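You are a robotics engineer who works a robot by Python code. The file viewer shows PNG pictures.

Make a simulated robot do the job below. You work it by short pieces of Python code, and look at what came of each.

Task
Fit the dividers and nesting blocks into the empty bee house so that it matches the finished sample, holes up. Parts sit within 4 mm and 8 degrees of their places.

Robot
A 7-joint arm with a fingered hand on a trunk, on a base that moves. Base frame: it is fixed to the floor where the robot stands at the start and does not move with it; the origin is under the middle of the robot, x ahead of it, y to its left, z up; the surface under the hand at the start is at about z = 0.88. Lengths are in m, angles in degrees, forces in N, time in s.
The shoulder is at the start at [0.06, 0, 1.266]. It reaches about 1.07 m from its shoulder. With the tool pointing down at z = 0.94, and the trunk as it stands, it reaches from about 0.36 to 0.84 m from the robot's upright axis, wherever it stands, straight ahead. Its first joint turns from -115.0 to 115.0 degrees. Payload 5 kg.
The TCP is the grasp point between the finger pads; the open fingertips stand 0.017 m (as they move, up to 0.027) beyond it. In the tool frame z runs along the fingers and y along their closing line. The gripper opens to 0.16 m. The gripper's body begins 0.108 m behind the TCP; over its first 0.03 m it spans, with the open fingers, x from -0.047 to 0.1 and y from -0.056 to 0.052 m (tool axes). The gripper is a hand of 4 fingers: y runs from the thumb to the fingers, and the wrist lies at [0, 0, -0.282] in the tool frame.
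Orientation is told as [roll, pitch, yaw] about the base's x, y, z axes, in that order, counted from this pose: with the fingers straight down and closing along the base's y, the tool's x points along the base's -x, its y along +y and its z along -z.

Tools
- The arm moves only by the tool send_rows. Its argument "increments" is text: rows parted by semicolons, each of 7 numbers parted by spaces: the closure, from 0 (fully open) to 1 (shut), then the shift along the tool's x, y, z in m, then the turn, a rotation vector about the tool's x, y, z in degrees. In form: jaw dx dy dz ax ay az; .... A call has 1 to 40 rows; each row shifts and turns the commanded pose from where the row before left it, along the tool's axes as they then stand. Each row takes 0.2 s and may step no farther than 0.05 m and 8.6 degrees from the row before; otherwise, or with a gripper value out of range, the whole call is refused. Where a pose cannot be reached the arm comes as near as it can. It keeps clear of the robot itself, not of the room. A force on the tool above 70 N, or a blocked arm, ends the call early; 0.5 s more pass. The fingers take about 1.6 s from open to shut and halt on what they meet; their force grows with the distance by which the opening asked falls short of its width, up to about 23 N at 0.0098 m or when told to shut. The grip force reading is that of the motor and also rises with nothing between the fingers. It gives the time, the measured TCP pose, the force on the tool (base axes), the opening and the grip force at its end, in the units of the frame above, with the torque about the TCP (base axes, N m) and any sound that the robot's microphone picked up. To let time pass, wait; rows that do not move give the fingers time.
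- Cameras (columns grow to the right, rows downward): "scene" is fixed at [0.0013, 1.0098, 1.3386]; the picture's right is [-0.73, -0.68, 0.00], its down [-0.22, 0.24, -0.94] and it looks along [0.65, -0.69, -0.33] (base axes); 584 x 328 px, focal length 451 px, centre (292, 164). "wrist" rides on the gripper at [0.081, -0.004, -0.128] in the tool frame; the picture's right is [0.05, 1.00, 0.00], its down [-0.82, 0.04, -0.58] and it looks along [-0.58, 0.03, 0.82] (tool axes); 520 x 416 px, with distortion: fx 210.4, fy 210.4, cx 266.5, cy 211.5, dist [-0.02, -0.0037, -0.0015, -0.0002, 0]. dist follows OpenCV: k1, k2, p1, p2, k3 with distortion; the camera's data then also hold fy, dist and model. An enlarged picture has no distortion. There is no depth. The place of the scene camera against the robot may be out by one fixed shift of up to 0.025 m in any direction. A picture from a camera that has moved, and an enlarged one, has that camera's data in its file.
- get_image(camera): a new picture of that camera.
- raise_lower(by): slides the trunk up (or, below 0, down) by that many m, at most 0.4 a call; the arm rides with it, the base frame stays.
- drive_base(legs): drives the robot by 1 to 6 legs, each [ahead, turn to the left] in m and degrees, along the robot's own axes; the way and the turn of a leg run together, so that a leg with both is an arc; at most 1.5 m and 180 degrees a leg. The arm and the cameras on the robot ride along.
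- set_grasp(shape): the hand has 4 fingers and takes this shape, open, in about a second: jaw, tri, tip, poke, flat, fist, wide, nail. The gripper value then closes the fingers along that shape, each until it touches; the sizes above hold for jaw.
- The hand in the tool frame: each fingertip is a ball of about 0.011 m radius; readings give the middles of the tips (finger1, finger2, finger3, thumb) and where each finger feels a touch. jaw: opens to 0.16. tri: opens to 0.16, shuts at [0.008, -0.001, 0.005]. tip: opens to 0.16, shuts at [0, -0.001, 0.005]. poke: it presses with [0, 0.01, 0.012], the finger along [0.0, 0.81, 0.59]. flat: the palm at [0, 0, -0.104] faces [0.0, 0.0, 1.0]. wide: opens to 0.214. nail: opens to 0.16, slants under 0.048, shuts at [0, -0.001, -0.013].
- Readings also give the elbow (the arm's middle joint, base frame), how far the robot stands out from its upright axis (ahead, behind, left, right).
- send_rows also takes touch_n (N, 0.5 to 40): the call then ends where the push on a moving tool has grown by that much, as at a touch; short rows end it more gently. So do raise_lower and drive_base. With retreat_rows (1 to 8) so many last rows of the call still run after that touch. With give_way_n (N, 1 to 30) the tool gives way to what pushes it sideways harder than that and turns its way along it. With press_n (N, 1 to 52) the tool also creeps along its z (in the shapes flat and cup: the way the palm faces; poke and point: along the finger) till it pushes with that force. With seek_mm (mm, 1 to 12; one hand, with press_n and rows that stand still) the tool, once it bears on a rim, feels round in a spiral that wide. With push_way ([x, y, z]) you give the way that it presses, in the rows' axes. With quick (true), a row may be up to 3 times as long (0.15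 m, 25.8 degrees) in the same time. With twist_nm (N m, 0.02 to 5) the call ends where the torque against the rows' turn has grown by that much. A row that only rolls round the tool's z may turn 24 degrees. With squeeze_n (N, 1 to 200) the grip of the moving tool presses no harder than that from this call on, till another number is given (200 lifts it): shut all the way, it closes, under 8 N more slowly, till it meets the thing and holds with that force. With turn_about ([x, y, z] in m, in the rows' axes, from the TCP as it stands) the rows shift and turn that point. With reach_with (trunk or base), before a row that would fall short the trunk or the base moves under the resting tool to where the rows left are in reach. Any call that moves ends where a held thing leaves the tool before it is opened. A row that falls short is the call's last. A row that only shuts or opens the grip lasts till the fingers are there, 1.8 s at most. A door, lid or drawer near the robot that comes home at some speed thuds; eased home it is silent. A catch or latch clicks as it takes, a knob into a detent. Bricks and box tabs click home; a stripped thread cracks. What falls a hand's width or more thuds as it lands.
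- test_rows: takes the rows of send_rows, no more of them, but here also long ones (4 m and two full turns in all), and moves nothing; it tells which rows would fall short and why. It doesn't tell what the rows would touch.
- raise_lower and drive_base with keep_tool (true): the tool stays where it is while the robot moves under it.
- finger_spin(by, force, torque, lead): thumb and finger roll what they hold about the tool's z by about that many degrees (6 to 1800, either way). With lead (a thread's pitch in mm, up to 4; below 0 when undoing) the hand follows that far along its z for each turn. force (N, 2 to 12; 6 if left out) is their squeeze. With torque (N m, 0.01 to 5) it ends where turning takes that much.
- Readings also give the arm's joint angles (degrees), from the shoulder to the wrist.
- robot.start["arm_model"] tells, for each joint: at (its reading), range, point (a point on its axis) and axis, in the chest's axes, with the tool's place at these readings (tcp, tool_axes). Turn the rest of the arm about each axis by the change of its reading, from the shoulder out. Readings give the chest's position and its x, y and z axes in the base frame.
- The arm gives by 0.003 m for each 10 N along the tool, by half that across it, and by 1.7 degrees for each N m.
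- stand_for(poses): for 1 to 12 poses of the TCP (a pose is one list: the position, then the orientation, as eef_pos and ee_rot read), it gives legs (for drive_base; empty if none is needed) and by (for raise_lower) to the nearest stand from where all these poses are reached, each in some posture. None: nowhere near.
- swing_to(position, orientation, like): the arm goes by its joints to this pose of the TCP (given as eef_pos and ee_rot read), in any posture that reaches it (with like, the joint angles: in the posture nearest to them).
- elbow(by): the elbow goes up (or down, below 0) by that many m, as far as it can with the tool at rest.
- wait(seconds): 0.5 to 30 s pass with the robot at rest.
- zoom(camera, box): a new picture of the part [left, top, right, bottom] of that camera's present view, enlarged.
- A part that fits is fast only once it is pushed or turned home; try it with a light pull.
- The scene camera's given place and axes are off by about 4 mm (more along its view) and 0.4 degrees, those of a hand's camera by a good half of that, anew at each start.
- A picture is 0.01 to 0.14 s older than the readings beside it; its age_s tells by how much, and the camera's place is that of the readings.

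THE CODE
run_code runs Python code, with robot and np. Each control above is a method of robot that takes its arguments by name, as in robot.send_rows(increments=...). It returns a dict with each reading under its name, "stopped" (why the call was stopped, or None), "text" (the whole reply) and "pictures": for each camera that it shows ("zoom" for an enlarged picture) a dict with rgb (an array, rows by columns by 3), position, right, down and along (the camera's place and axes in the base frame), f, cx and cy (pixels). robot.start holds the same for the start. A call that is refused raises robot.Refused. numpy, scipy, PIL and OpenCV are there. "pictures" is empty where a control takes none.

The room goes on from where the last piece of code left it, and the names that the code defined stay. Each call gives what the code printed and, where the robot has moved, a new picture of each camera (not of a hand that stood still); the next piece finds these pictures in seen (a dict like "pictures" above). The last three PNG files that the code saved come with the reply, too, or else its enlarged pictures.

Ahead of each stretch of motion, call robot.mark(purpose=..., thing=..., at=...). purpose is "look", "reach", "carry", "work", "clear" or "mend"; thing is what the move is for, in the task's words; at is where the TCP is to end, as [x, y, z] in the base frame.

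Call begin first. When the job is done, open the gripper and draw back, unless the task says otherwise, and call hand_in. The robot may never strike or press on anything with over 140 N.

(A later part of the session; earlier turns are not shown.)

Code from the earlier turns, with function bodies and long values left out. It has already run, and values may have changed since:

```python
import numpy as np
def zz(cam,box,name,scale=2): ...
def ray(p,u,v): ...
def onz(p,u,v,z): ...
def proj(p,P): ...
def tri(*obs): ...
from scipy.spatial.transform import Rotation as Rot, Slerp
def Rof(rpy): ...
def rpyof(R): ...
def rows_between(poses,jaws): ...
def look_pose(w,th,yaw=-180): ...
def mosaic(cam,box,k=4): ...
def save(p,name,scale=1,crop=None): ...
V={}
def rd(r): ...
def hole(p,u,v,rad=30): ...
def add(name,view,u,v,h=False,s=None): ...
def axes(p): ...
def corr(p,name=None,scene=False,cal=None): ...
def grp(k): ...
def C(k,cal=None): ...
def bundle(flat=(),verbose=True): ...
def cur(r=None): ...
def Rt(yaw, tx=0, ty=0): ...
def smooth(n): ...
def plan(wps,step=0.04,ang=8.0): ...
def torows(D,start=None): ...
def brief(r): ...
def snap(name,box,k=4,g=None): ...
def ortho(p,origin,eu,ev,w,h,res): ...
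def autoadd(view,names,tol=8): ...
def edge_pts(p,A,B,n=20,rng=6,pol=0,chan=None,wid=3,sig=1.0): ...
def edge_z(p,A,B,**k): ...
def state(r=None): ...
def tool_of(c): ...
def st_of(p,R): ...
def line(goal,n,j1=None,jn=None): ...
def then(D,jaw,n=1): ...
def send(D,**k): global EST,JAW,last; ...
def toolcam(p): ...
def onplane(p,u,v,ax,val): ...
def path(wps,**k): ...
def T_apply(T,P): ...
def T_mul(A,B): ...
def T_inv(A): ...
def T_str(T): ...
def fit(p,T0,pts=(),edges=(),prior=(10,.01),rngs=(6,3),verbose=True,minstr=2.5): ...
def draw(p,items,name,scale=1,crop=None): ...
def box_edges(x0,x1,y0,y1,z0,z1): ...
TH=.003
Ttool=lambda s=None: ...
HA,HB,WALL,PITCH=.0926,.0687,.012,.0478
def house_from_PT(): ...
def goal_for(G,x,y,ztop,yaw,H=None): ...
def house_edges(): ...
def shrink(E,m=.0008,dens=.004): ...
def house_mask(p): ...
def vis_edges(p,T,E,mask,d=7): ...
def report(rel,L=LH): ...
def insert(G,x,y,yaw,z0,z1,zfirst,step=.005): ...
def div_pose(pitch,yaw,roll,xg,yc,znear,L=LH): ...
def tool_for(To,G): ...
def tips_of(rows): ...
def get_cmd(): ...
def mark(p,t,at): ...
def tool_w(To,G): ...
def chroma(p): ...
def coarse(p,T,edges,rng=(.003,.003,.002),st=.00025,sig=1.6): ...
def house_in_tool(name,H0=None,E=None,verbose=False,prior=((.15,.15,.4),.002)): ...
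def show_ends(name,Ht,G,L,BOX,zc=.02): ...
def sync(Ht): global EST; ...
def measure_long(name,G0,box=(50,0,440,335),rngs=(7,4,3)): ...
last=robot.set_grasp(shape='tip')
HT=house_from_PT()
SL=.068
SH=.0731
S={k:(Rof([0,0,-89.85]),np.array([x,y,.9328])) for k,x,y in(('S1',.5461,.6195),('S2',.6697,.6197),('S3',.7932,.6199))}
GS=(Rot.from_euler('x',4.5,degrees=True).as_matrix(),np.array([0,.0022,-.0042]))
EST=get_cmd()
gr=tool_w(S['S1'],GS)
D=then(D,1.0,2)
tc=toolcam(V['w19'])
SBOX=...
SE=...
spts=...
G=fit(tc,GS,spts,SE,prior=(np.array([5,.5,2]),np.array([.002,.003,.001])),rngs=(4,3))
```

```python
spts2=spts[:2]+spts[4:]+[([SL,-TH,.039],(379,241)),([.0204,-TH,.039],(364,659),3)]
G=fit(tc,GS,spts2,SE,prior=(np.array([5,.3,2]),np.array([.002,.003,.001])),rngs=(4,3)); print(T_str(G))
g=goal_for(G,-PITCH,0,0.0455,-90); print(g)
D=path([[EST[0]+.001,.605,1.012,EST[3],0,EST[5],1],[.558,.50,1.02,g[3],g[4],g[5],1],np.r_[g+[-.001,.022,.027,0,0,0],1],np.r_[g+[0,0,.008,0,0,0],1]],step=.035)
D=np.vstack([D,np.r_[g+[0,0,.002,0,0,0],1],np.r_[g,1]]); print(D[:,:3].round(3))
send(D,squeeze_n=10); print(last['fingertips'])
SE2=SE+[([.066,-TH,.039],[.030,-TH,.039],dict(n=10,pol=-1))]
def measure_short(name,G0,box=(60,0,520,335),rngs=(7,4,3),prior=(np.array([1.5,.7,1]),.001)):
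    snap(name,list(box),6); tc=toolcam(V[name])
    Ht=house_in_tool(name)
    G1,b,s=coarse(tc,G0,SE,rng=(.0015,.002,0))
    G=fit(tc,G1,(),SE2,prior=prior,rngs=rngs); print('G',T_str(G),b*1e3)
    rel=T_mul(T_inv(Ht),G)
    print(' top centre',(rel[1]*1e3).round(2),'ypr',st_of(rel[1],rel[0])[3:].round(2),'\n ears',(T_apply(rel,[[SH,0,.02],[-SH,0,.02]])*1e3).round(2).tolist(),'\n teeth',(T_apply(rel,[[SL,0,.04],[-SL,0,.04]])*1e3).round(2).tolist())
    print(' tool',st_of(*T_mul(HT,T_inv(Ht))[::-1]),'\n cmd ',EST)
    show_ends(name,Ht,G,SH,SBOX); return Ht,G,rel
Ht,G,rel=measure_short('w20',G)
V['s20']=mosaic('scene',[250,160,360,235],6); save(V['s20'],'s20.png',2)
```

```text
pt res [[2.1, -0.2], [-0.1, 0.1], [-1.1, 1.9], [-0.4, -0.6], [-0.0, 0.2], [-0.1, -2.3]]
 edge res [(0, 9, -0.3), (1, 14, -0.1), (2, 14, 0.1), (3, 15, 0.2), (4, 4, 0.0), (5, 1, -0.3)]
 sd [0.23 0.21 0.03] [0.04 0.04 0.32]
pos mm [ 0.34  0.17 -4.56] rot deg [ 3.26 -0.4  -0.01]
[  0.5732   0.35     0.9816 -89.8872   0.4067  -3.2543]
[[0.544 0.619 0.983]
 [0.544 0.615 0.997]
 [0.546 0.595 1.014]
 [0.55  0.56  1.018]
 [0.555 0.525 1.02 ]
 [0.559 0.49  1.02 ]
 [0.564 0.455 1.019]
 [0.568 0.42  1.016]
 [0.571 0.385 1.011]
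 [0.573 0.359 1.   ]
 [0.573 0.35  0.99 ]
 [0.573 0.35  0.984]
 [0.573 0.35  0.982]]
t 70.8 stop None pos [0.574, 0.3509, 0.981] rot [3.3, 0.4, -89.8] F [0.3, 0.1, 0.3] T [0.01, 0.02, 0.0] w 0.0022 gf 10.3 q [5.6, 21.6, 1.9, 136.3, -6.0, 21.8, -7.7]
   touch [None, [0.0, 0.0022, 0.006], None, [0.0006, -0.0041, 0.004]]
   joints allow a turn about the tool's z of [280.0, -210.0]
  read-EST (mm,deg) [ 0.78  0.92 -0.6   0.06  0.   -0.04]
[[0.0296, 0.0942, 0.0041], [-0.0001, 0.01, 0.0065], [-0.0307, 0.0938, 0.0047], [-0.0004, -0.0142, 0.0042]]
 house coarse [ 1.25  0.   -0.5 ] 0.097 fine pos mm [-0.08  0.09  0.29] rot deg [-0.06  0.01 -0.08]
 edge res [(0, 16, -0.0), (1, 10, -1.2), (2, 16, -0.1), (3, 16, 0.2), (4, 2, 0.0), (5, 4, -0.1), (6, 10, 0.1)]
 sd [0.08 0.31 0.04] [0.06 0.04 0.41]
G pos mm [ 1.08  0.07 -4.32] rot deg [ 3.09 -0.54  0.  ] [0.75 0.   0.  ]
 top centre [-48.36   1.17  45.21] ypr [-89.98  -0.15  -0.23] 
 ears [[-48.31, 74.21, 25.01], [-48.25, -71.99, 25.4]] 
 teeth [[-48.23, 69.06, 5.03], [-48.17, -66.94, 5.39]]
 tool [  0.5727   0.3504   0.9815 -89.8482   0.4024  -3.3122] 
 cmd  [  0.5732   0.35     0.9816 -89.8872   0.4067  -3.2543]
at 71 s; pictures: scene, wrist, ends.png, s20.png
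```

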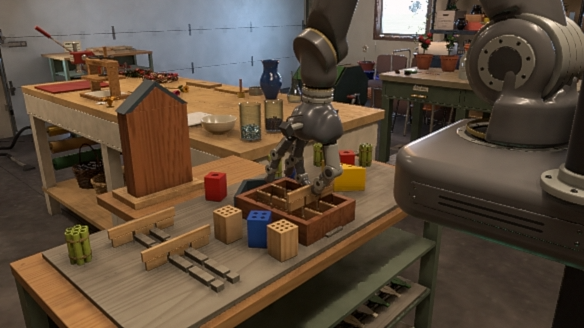

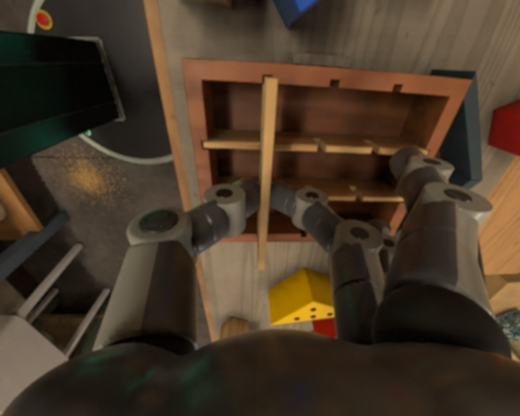

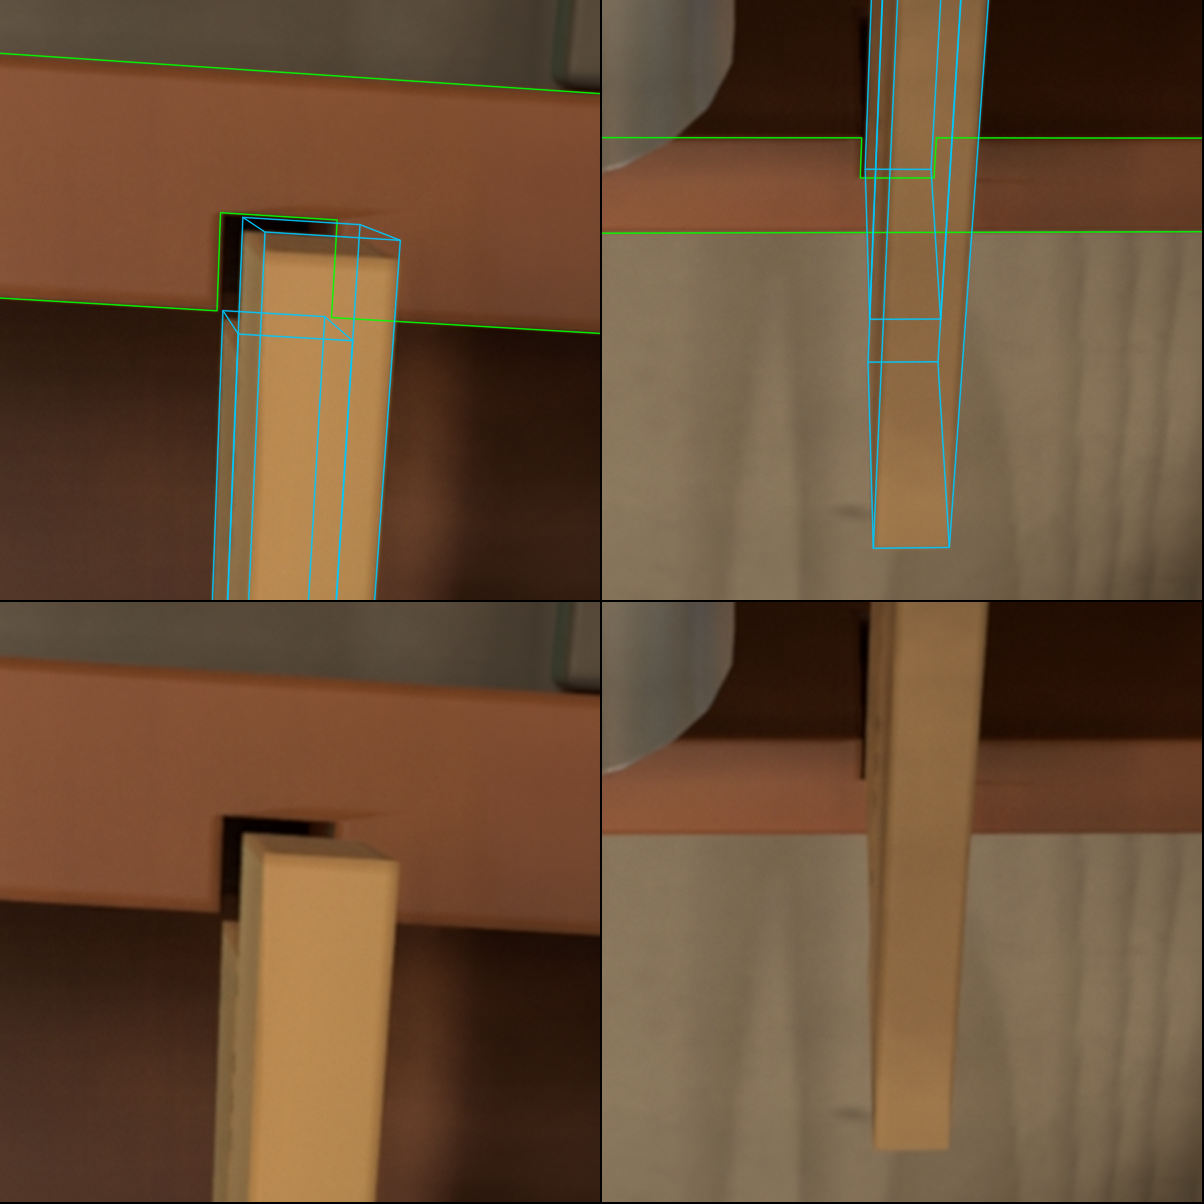

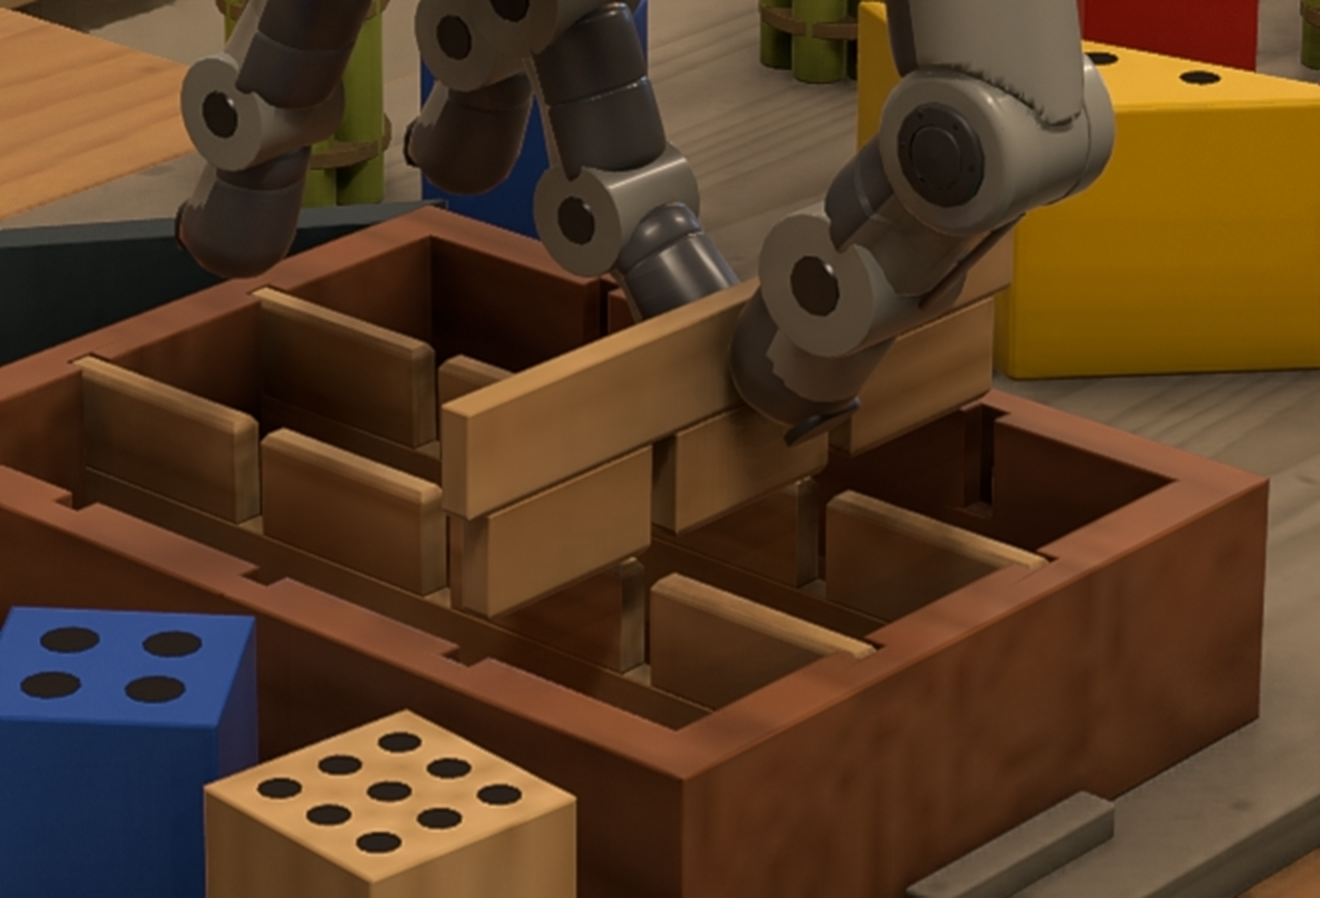

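```python
def rep_short(rel):
    print(' top centre',(rel[1]*1e3).round(2),'ypr',st_of(rel[1],rel[0])[3:].round(2),'\n ears',(T_apply(rel,[[SH,0,.02],[-SH,0,.02]])*1e3).round(2).tolist(),'\n teeth',(T_apply(rel,[[SL,0,.04],[-SL,0,.04]])*1e3).round(2).tolist())
def measure_short(name,G0,box=(60,0,520,335),rngs=(6,4,3),prior=(np.array([1.5,.5,1]),np.array([.001,.001,.0004])),new=True):
    if new: snap(name,list(box),6)
    tc=toolcam(V[name]); Ht=house_in_tool(name)
    G1,b,s=coarse(tc,G0,SE[:4],rng=(0,.002,0))
    G=fit(tc,G1,(),SE2,prior=prior,rngs=rngs); print('G',T_str(G),b*1e3)
    rel=T_mul(T_inv(Ht),G); rep_short(rel)
    print(' tool',st_of(*T_mul(HT,T_inv(Ht))[::-1]),'\n cmd ',EST)
    show_ends(name,Ht,G,SH,SBOX); return Ht,G,rel
Ht,G,rel=measure_short('w20',(G[0],np.array([.0002,G[1][1],-.0045])),new=False)
sync(Ht)
if abs(G[1][0])<.0006:
    D=np.array([np.r_[EST,1]]+[np.r_[goal_for(G,-PITCH,0,z,-90),1] for z in [.043,.040,.036,.031,.026,.0225]])
    send(D,touch_n=2.5)
    Ht,G,rel=measure_short('w21',G)
    V['s21']=mosaic('scene',[250,160,360,235],6); save(V['s21'],'s21.png',2)
```

```text
house coarse [ 1.25  0.   -0.5 ] 0.097 fine pos mm [-0.08  0.09  0.29] rot deg [-0.06  0.01 -0.08]
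 edge res [(0, 16, -0.0), (1, 11, -1.2), (2, 16, -0.1), (3, 16, 0.2), (4, 4, -0.0), (5, 4, -0.0), (6, 10, 0.0)]
 sd [0.08 0.32 0.04] [0.05 0.04 0.43]
G pos mm [ 0.38  0.07 -4.18] rot deg [ 3.07 -0.21 -0.01] [0. 0. 0.]
 top centre [-48.35   0.46  45.06] ypr [-89.95   0.18  -0.24] 
 ears [[-48.33, 73.63, 25.29], [-48.21, -72.57, 24.83]] 
 teeth [[-48.24, 68.59, 5.28], [-48.13, -67.41, 4.84]]
 tool [  0.5727   0.3504   0.9815 -89.8482   0.4024  -3.3122] 
 cmd  [  0.5732   0.35     0.9816 -89.8872   0.4067  -3.2543]
t 72.5 stop None pos [0.5712, 0.3496, 0.9592] rot [3.3, 0.4, -89.8] F [0.0, -0.5, 0.1] T [0.02, 0.0, -0.01] w 0.0022 gf 10.2 q [5.5, 25.1, 1.7, 136.2, -5.1, 17.8, -6.6]
   touch [None, [-0.0003, 0.0018, 0.006], None, [0.0001, -0.0036, 0.0045]]
   joints allow a turn about the tool's z of [260.0, -220.0]
  read-EST (mm,deg) [-2.08 -0.33  0.21  0.06  0.19 -0.23]
 house coarse [ 0.5  -0.25  0.  ] 0.088 fine pos mm [-0.05  0.09  0.33] rot deg [-0.1  -0.08  0.01]
 edge res [(0, 16, 0.1), (1, 14, -0.0), (2, 16, -0.2), (3, 16, 0.2), (4, 4, 0.0), (5, 2, -0.1), (6, 10, -0.0)]
 sd [0.07 0.23 0.03] [0.04 0.03 0.3 ]
G pos mm [ 0.38  0.08 -4.28] rot deg [ 3.09 -0.13 -0.01] [0. 0. 0.]
 top centre [-48.7    0.01  23.21] ypr [-89.99   0.3   -0.14] 
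 ears [[-48.66, 73.21, 3.58], [-48.64, -72.99, 2.83]] 
 teeth [[-48.61, 68.22, -16.44], [-48.59, -67.78, -17.14]]
 tool [  0.5724   0.3499   0.9596 -89.8838   0.4352  -3.231 ] 
 cmd  [  0.5733   0.3499   0.959  -89.8841   0.2174  -3.0726]
at 73 s; pictures: scene, wrist, ends.png, s21.png
```

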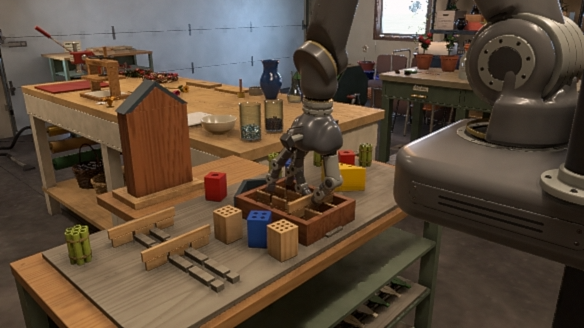

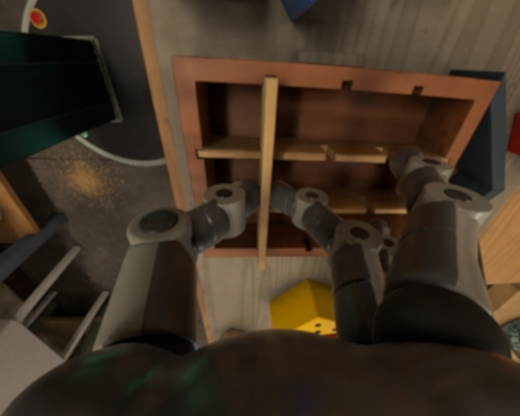

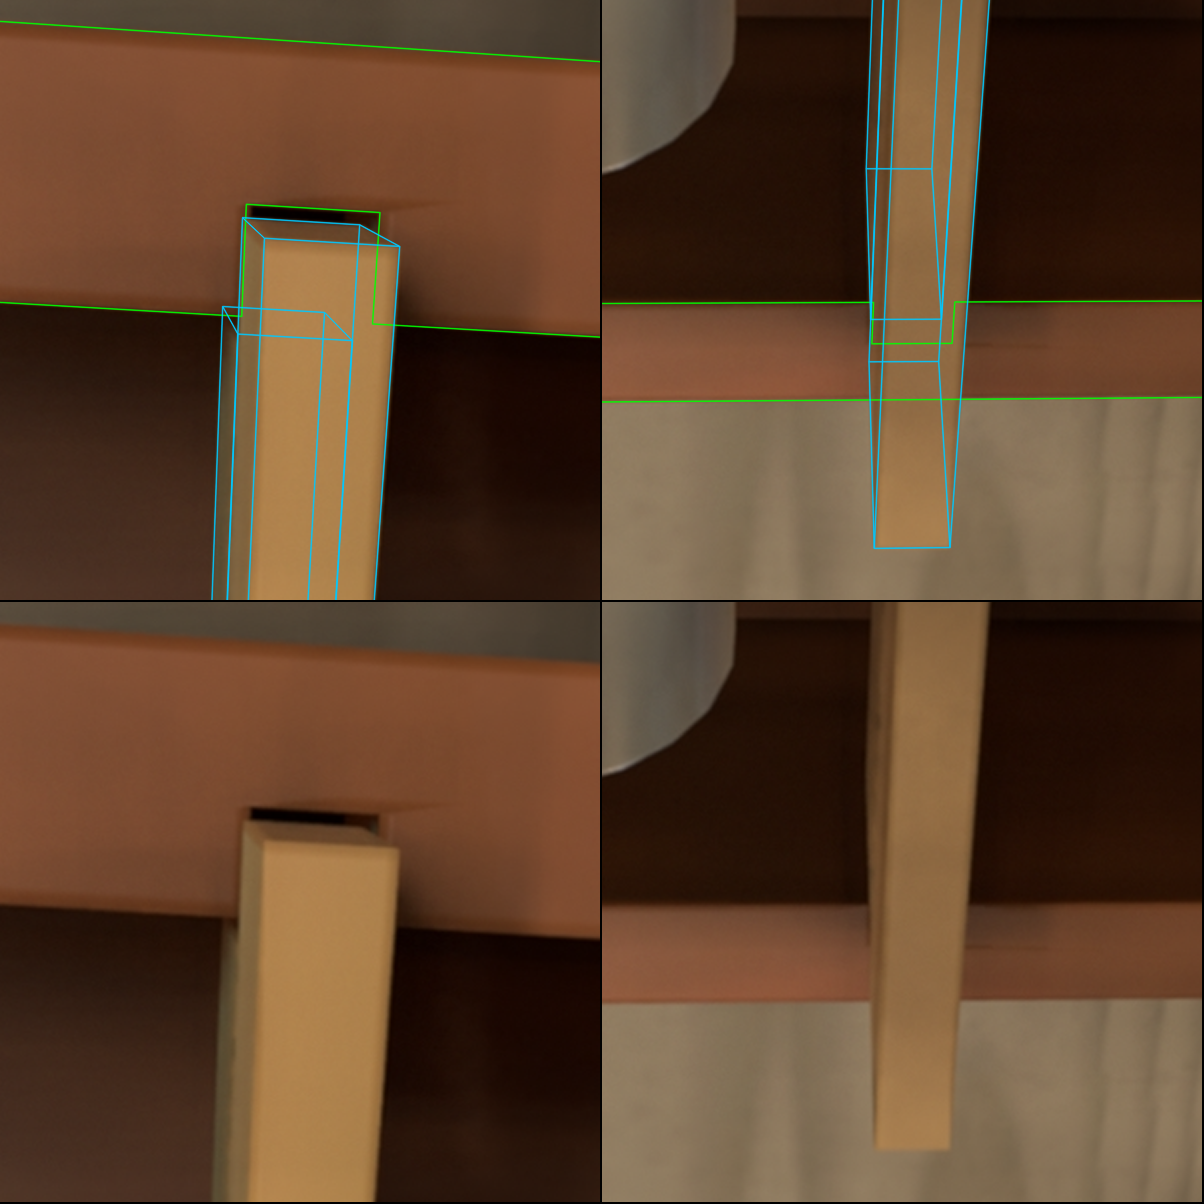

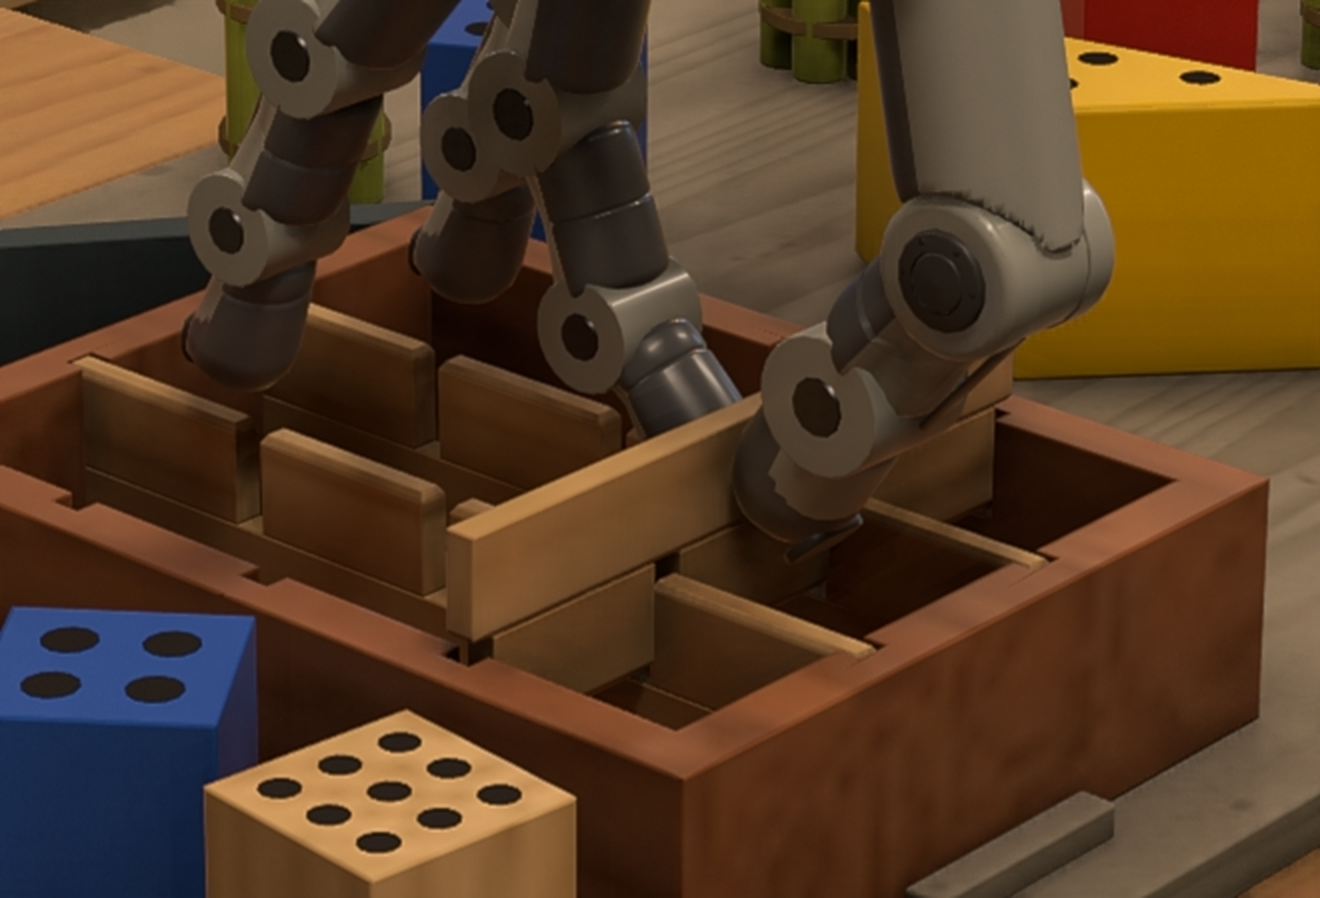

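```python
sync(Ht)
D=np.array([np.r_[EST,1]]+[np.r_[goal_for(G,-PITCH,0,z,-90),1] for z in [.0225,.0215,.020,.0175,.0145]])
send(D,touch_n=2.5)
Ht,G,rel=measure_short('w22',G)
V['s22']=mosaic('scene',[250,160,360,235],6); save(V['s22'],'s22.png',2)
```

```text
t 74.0 stop None pos [0.5753, 0.3497, 0.9503] rot [2.9, 0.0, -89.8] F [-0.3, 0.8, -0.5] T [-0.03, -0.03, 0.01] w 0.002 gf 10.0 q [4.5, 26.8, 0.9, 135.6, -5.3, 17.1, -5.7]
   touch [None, [-0.0002, 0.0021, 0.0052], None, [-0.0002, -0.0037, 0.0045]]
   joints allow a turn about the tool's z of [260.0, -220.0]
  read-EST (mm,deg) [ 2.02 -0.22 -0.58  0.07 -0.13  0.19]
 house coarse [ 0.75 -1.25  0.5 ] 0.088 fine pos mm [-0.14 -0.08  0.01] rot deg [-0.01 -0.01 -0.11]
 edge res [(0, 16, 0.0), (1, 16, 0.1), (2, 16, -0.1), (3, 16, 0.1), (4, 4, 0.0), (5, 2, -0.0), (6, 10, -0.0)]
 sd [0.07 0.22 0.03] [0.04 0.03 0.29]
G pos mm [ 0.38  0.19 -4.32] rot deg [ 3.48 -0.    0.01] [0. 0. 0.]
 top centre [-47.3    0.03  14.26] ypr [-90.03   0.03   0.56] 
 ears [[-47.46, 73.14, -5.7], [-47.53, -73.06, -5.78]] 
 teeth [[-47.65, 68.05, -25.7], [-47.72, -67.95, -25.77]]
 tool [  0.5737   0.3499   0.9506 -89.8813   0.0395  -2.9221] 
 cmd  [  0.5733   0.3499   0.9509 -89.8748   0.1393  -3.087 ]
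at 74 s; pictures: scene, wrist, ends.png, s22.png
```

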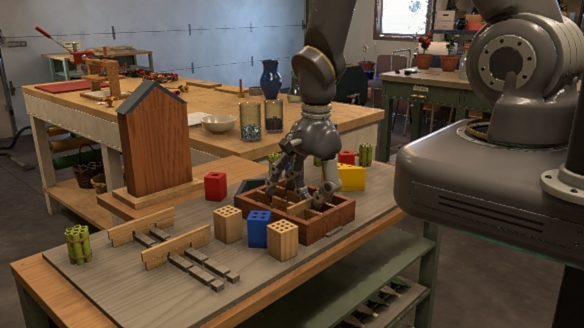

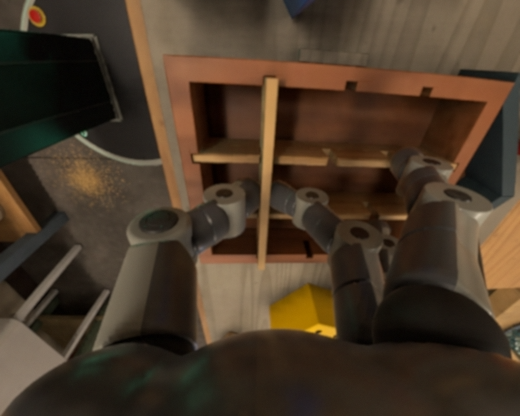

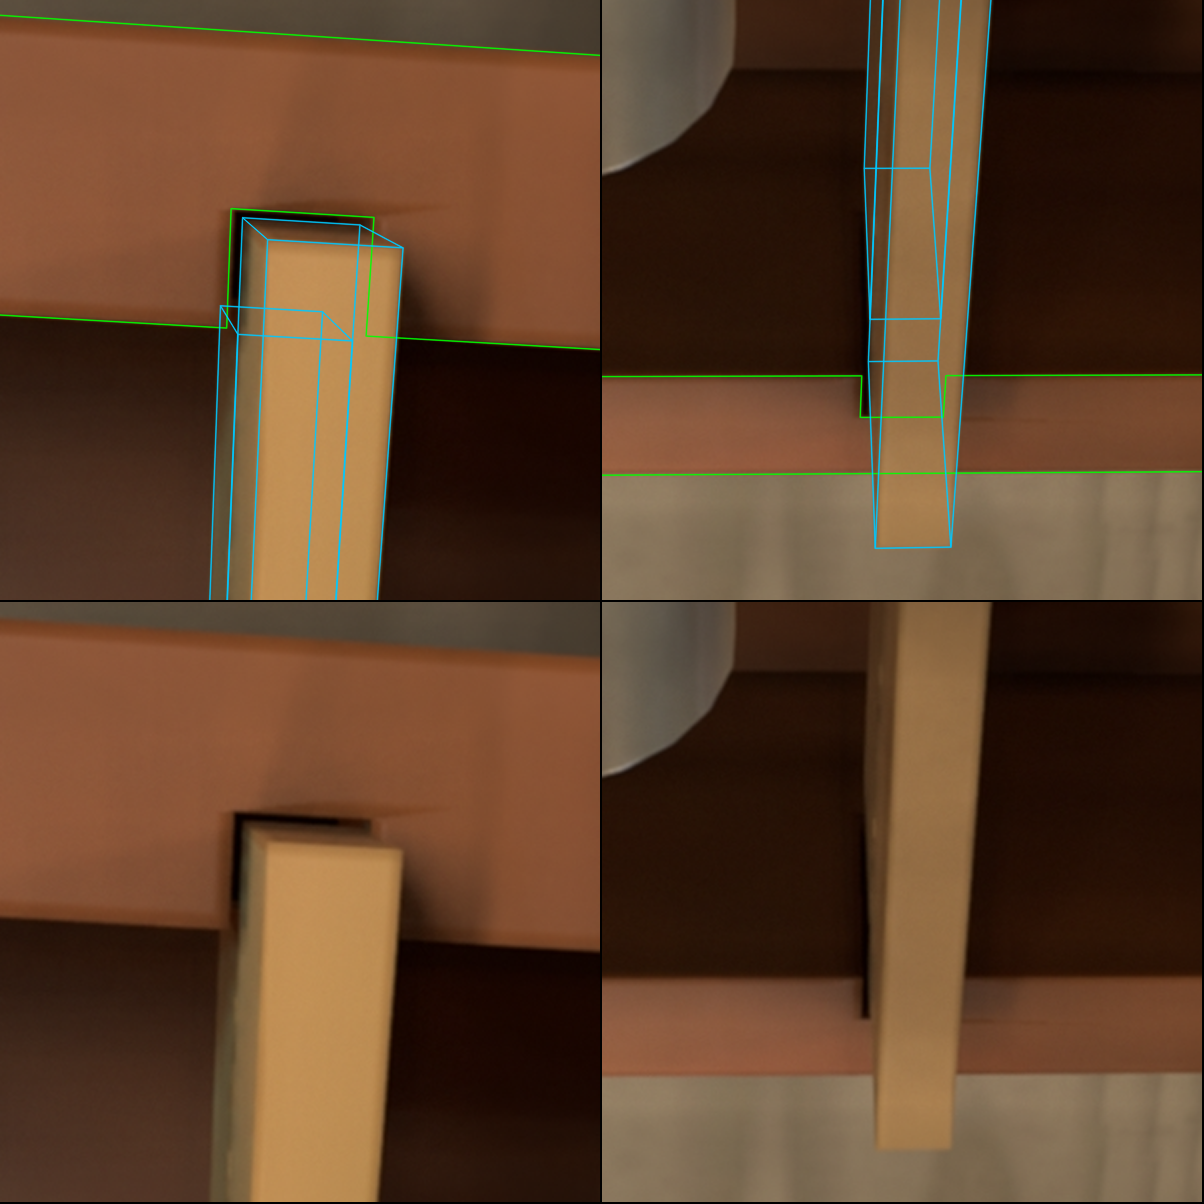

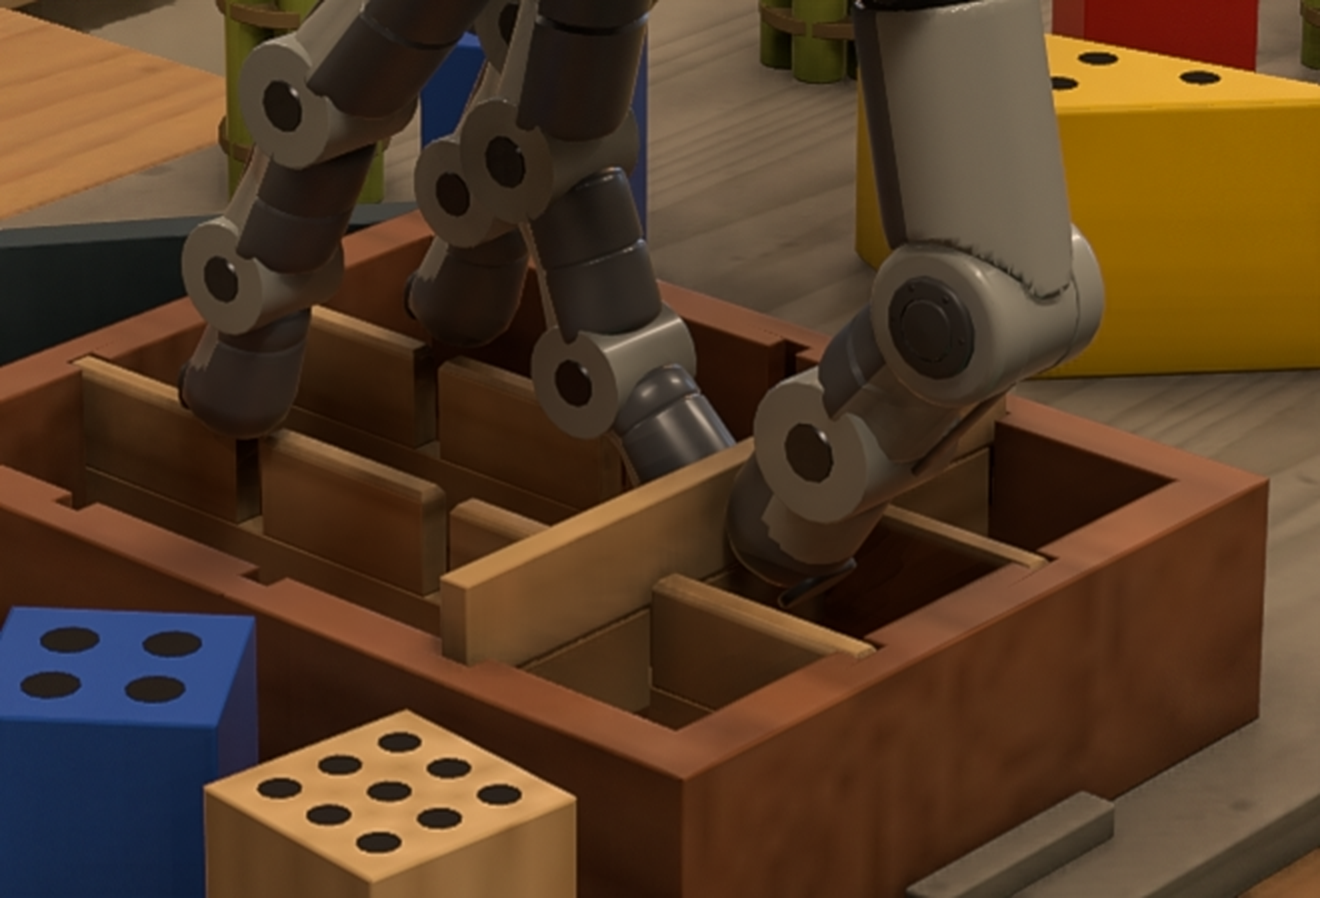

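```python
mark('clear','first short divider',EST+[0,0,.04,0,0,0])
send(then(np.array([np.r_[EST,1]]),.84,1)); print(last['fingertips']); print(last['text'][-300:])
V['s23']=mosaic('scene',[250,160,360,235],6); save(V['s23'],'s23.png',2)
```

```text
t 75.6 stop None pos [0.5754, 0.3498, 0.9506] rot [2.9, 0.0, -89.8] F [-0.4, 0.1, 0.2] T [0.02, 0.01, -0.03] w 0.0247 gf 0.0 q [4.5, 26.7, 1.0, 135.6, -5.3, 17.1, -5.7]
   mean force [-0.11, 0.09, -0.01]
   joints allow a turn about the tool's z of [260.0, -220.0]
  read-EST (mm,deg) [ 2.12 -0.12 -0.28  0.07 -0.13  0.19]
[[0.0305, 0.1234, -0.0139], [-0.0012, 0.0226, 0.0062], [-0.03, 0.1234, -0.0144], [0.0, -0.026, 0.0038]]
n about the tool's z of: [260.0, -220.0]
trunk travel left (down, up): [-0.876, 0.114]
robot x, y, heading: [0.1339, 0.36, 1.4]
stands out: [0.578, 0.302, 0.345, 0.345]
chest position: [0.1343, 0.3623, 1.2663]
chest axes: [[0.9997, 0.0226, -0.0001], [-0.0226, 0.9997, -0.0001], [0.0001, 0.0001, 1.0]]
at 76 s; pictures: scene, wrist, s23.png
```

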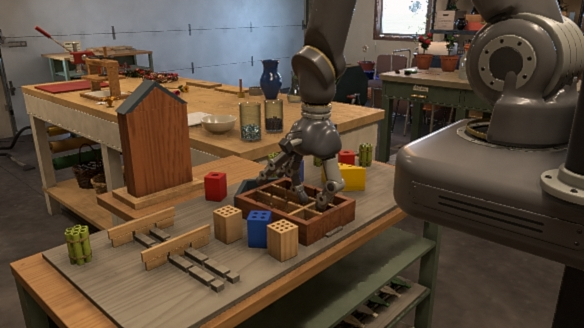

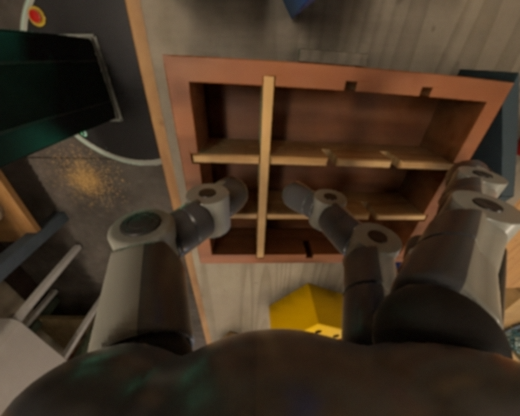

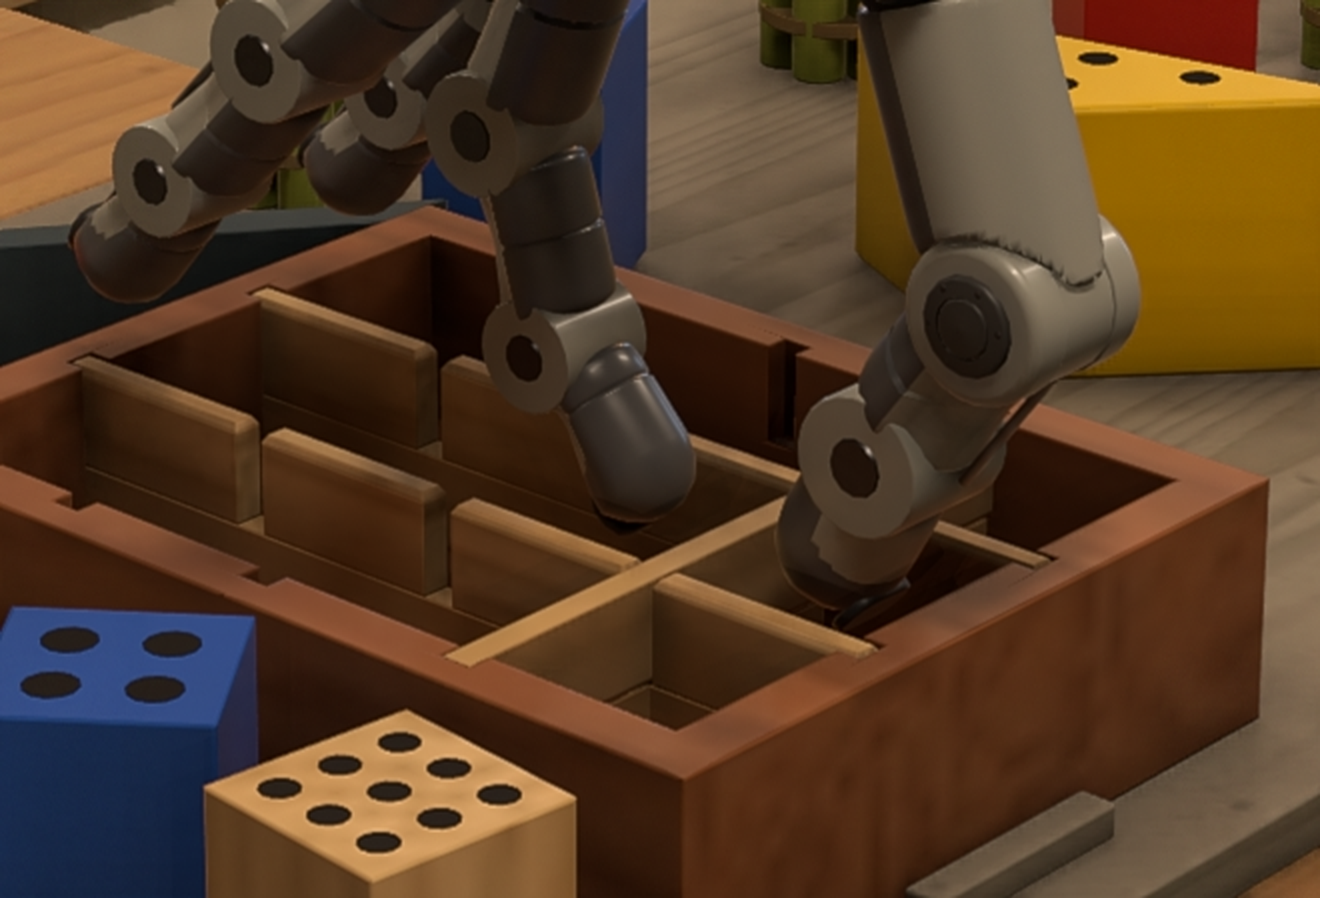

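```python
GS=(Rot.from_euler('x',3.2,degrees=True).as_matrix(),np.array([0,.0003,-.0032]))
def fetch_short(k,label):
    global EST
    EST=get_cmd(); gr=tool_w(S[k],GS); print('grasp',gr)
    mark('reach',label,gr)
    e=EST
    D=path([[e[0],e[1]+.004,e[2]+.03,e[3],0,-3.2,.83],[e[0]+.18*(gr[0]-e[0]),e[1]+.07,1.005,-89.85,0,-3.2,.82],[gr[0]-.12*(gr[0]-e[0]),gr[1]-.045,1.0,-89.85,0,-3.2,.82],np.r_[gr+[0,0,.028,0,0,0],.82]],step=.04)
    D=np.vstack([D,np.r_[gr+[0,0,.012,0,0,0],.82],np.r_[gr+[0,0,.003,0,0,0],.82],np.r_[gr,.82]])
    print(D[:,:3].round(3).tolist())
    t=robot.test_rows(increments=torows(D))['text']; assert t.startswith('every'),t
    send(then(then(D,.82),1.0,2),squeeze_n=12); print(last['fingertips'])
fetch_short('S3','second short divider')
snap('w24',[200,45,340,320],6); tc=toolcam(V['w24'])
G1,b,s=coarse(tc,GS,SE,rng=(.002,.002,0)); G=fit(tc,G1,(),SE2,prior=(np.array([1.5,.3,1]),np.array([.001,.001,.0004])),rngs=(6,4,3)); print(T_str(G))
_=draw(tc,[(G,SBOX,(0,255,0))],'fit.png',1,(250,150,600,1400))
```

```text
grasp [  0.7931   0.6199   0.9296 -89.8502   0.0084  -3.2   ]
[[0.574, 0.349, 0.95], [0.574, 0.35, 0.965], [0.579, 0.364, 0.99], [0.597, 0.396, 1.002], [0.619, 0.427, 1.005], [0.645, 0.456, 1.005], [0.673, 0.482, 1.004], [0.702, 0.508, 1.004], [0.731, 0.534, 1.003], [0.757, 0.562, 1.001], [0.778, 0.592, 0.991], [0.788, 0.611, 0.969], [0.793, 0.62, 0.958], [0.793, 0.62, 0.942], [0.793, 0.62, 0.933], [0.793, 0.62, 0.93]]
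t 80.8 stop None pos [0.7942, 0.6202, 0.9301] rot [3.2, 0.0, -89.9] F [0.4, 0.1, -0.4] T [0.03, -0.02, -0.01] w 0.0033 gf 11.6 q [-22.4, 53.5, 0.0, 82.1, -14.5, 48.2, 12.3]
   mean force [0.44, -0.17, 0.23]
   touch [None, [0.0, 0.0019, 0.0058], None, [-0.0005, -0.0039, 0.0046]]
   joints allow a turn about the tool's z of [220.0, -210.0]
  read-EST (mm,deg) [ 1.12  0.3   0.51 -0.05 -0.   -0.  ]
[[0.0305, 0.1102, -0.0017], [0.0001, 0.0089, 0.0063], [-0.0308, 0.1077, -0.0025], [0.0001, -0.0137, 0.003]]
 edge res [(0, 16, 0.1), (1, 16, -1.5), (2, 14, -0.1), (3, 9, 2.7), (4, 4, 0.0), (5, 4, -0.1)]
 sd [1.38 0.26 0.04] [0.05 0.04 0.35]
pos mm [ 0.   -0.72 -3.46] rot deg [ 3.33 -0.21  0.1 ]
at 81 s; pictures: scene, wrist, fit.png
```

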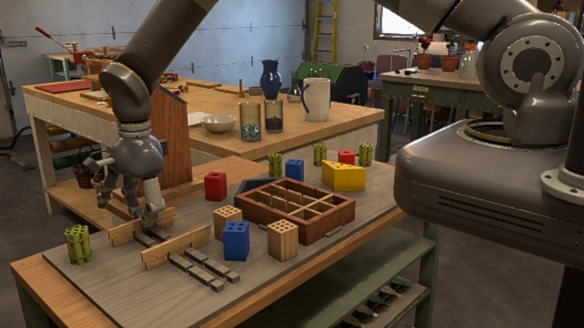

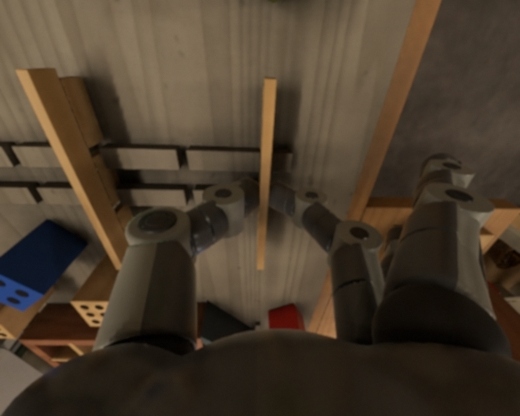

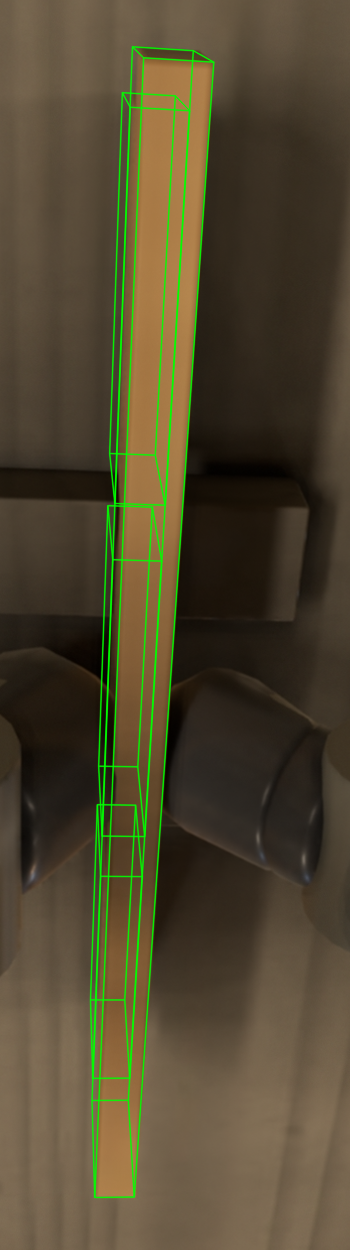

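```python
print(last['text'])
V['s24']=mosaic('scene',[50,130,420,320],5); save(V['s24'],'s24.png')
snap('w24a',[0,150,330,400],4,g='w24'); save(V['w24a'],'w24a.png')
```

```text
time: 80.8
eef_pos: [0.7942, 0.6202, 0.9301]
ee_rot: [3.2, 0.0, -89.9]
ft_force: [0.4, 0.1, -0.4]
mean force: [0.44, -0.17, 0.23]
wrist_torque: [0.03, -0.02, -0.01]
gripper_width: 0.0033
finger_force: 11.6
shape: tip
fingertips: [[0.0305, 0.1102, -0.0017], [0.0001, 0.0089, 0.0063], [-0.0308, 0.1077, -0.0025], [0.0001, -0.0137, 0.003]]
touch: [-, [0.0, 0.0019, 0.0058], -, [-0.0005, -0.0039, 0.0046]]
joint angles: [-22.4, 53.5, 0.0, 82.1, -14.5, 48.2, 12.3]
elbow: [0.4992, 0.4989, 1.4657]
joints allow a turn about the tool's z of: [220.0, -210.0]
trunk travel left (down, up): [-0.876, 0.114]
robot x, y, heading: [0.1339, 0.36, 1.4]
stands out: [0.791, 0.302, 0.349, 0.345]
chest position: [0.1345, 0.3625, 1.2663]
chest axes: [[0.9997, 0.0225, -0.0002], [-0.0225, 0.9997, -0.0002], [0.0002, 0.0002, 1.0]]
at 81 s; pictures: s24.png, w24a.png
```

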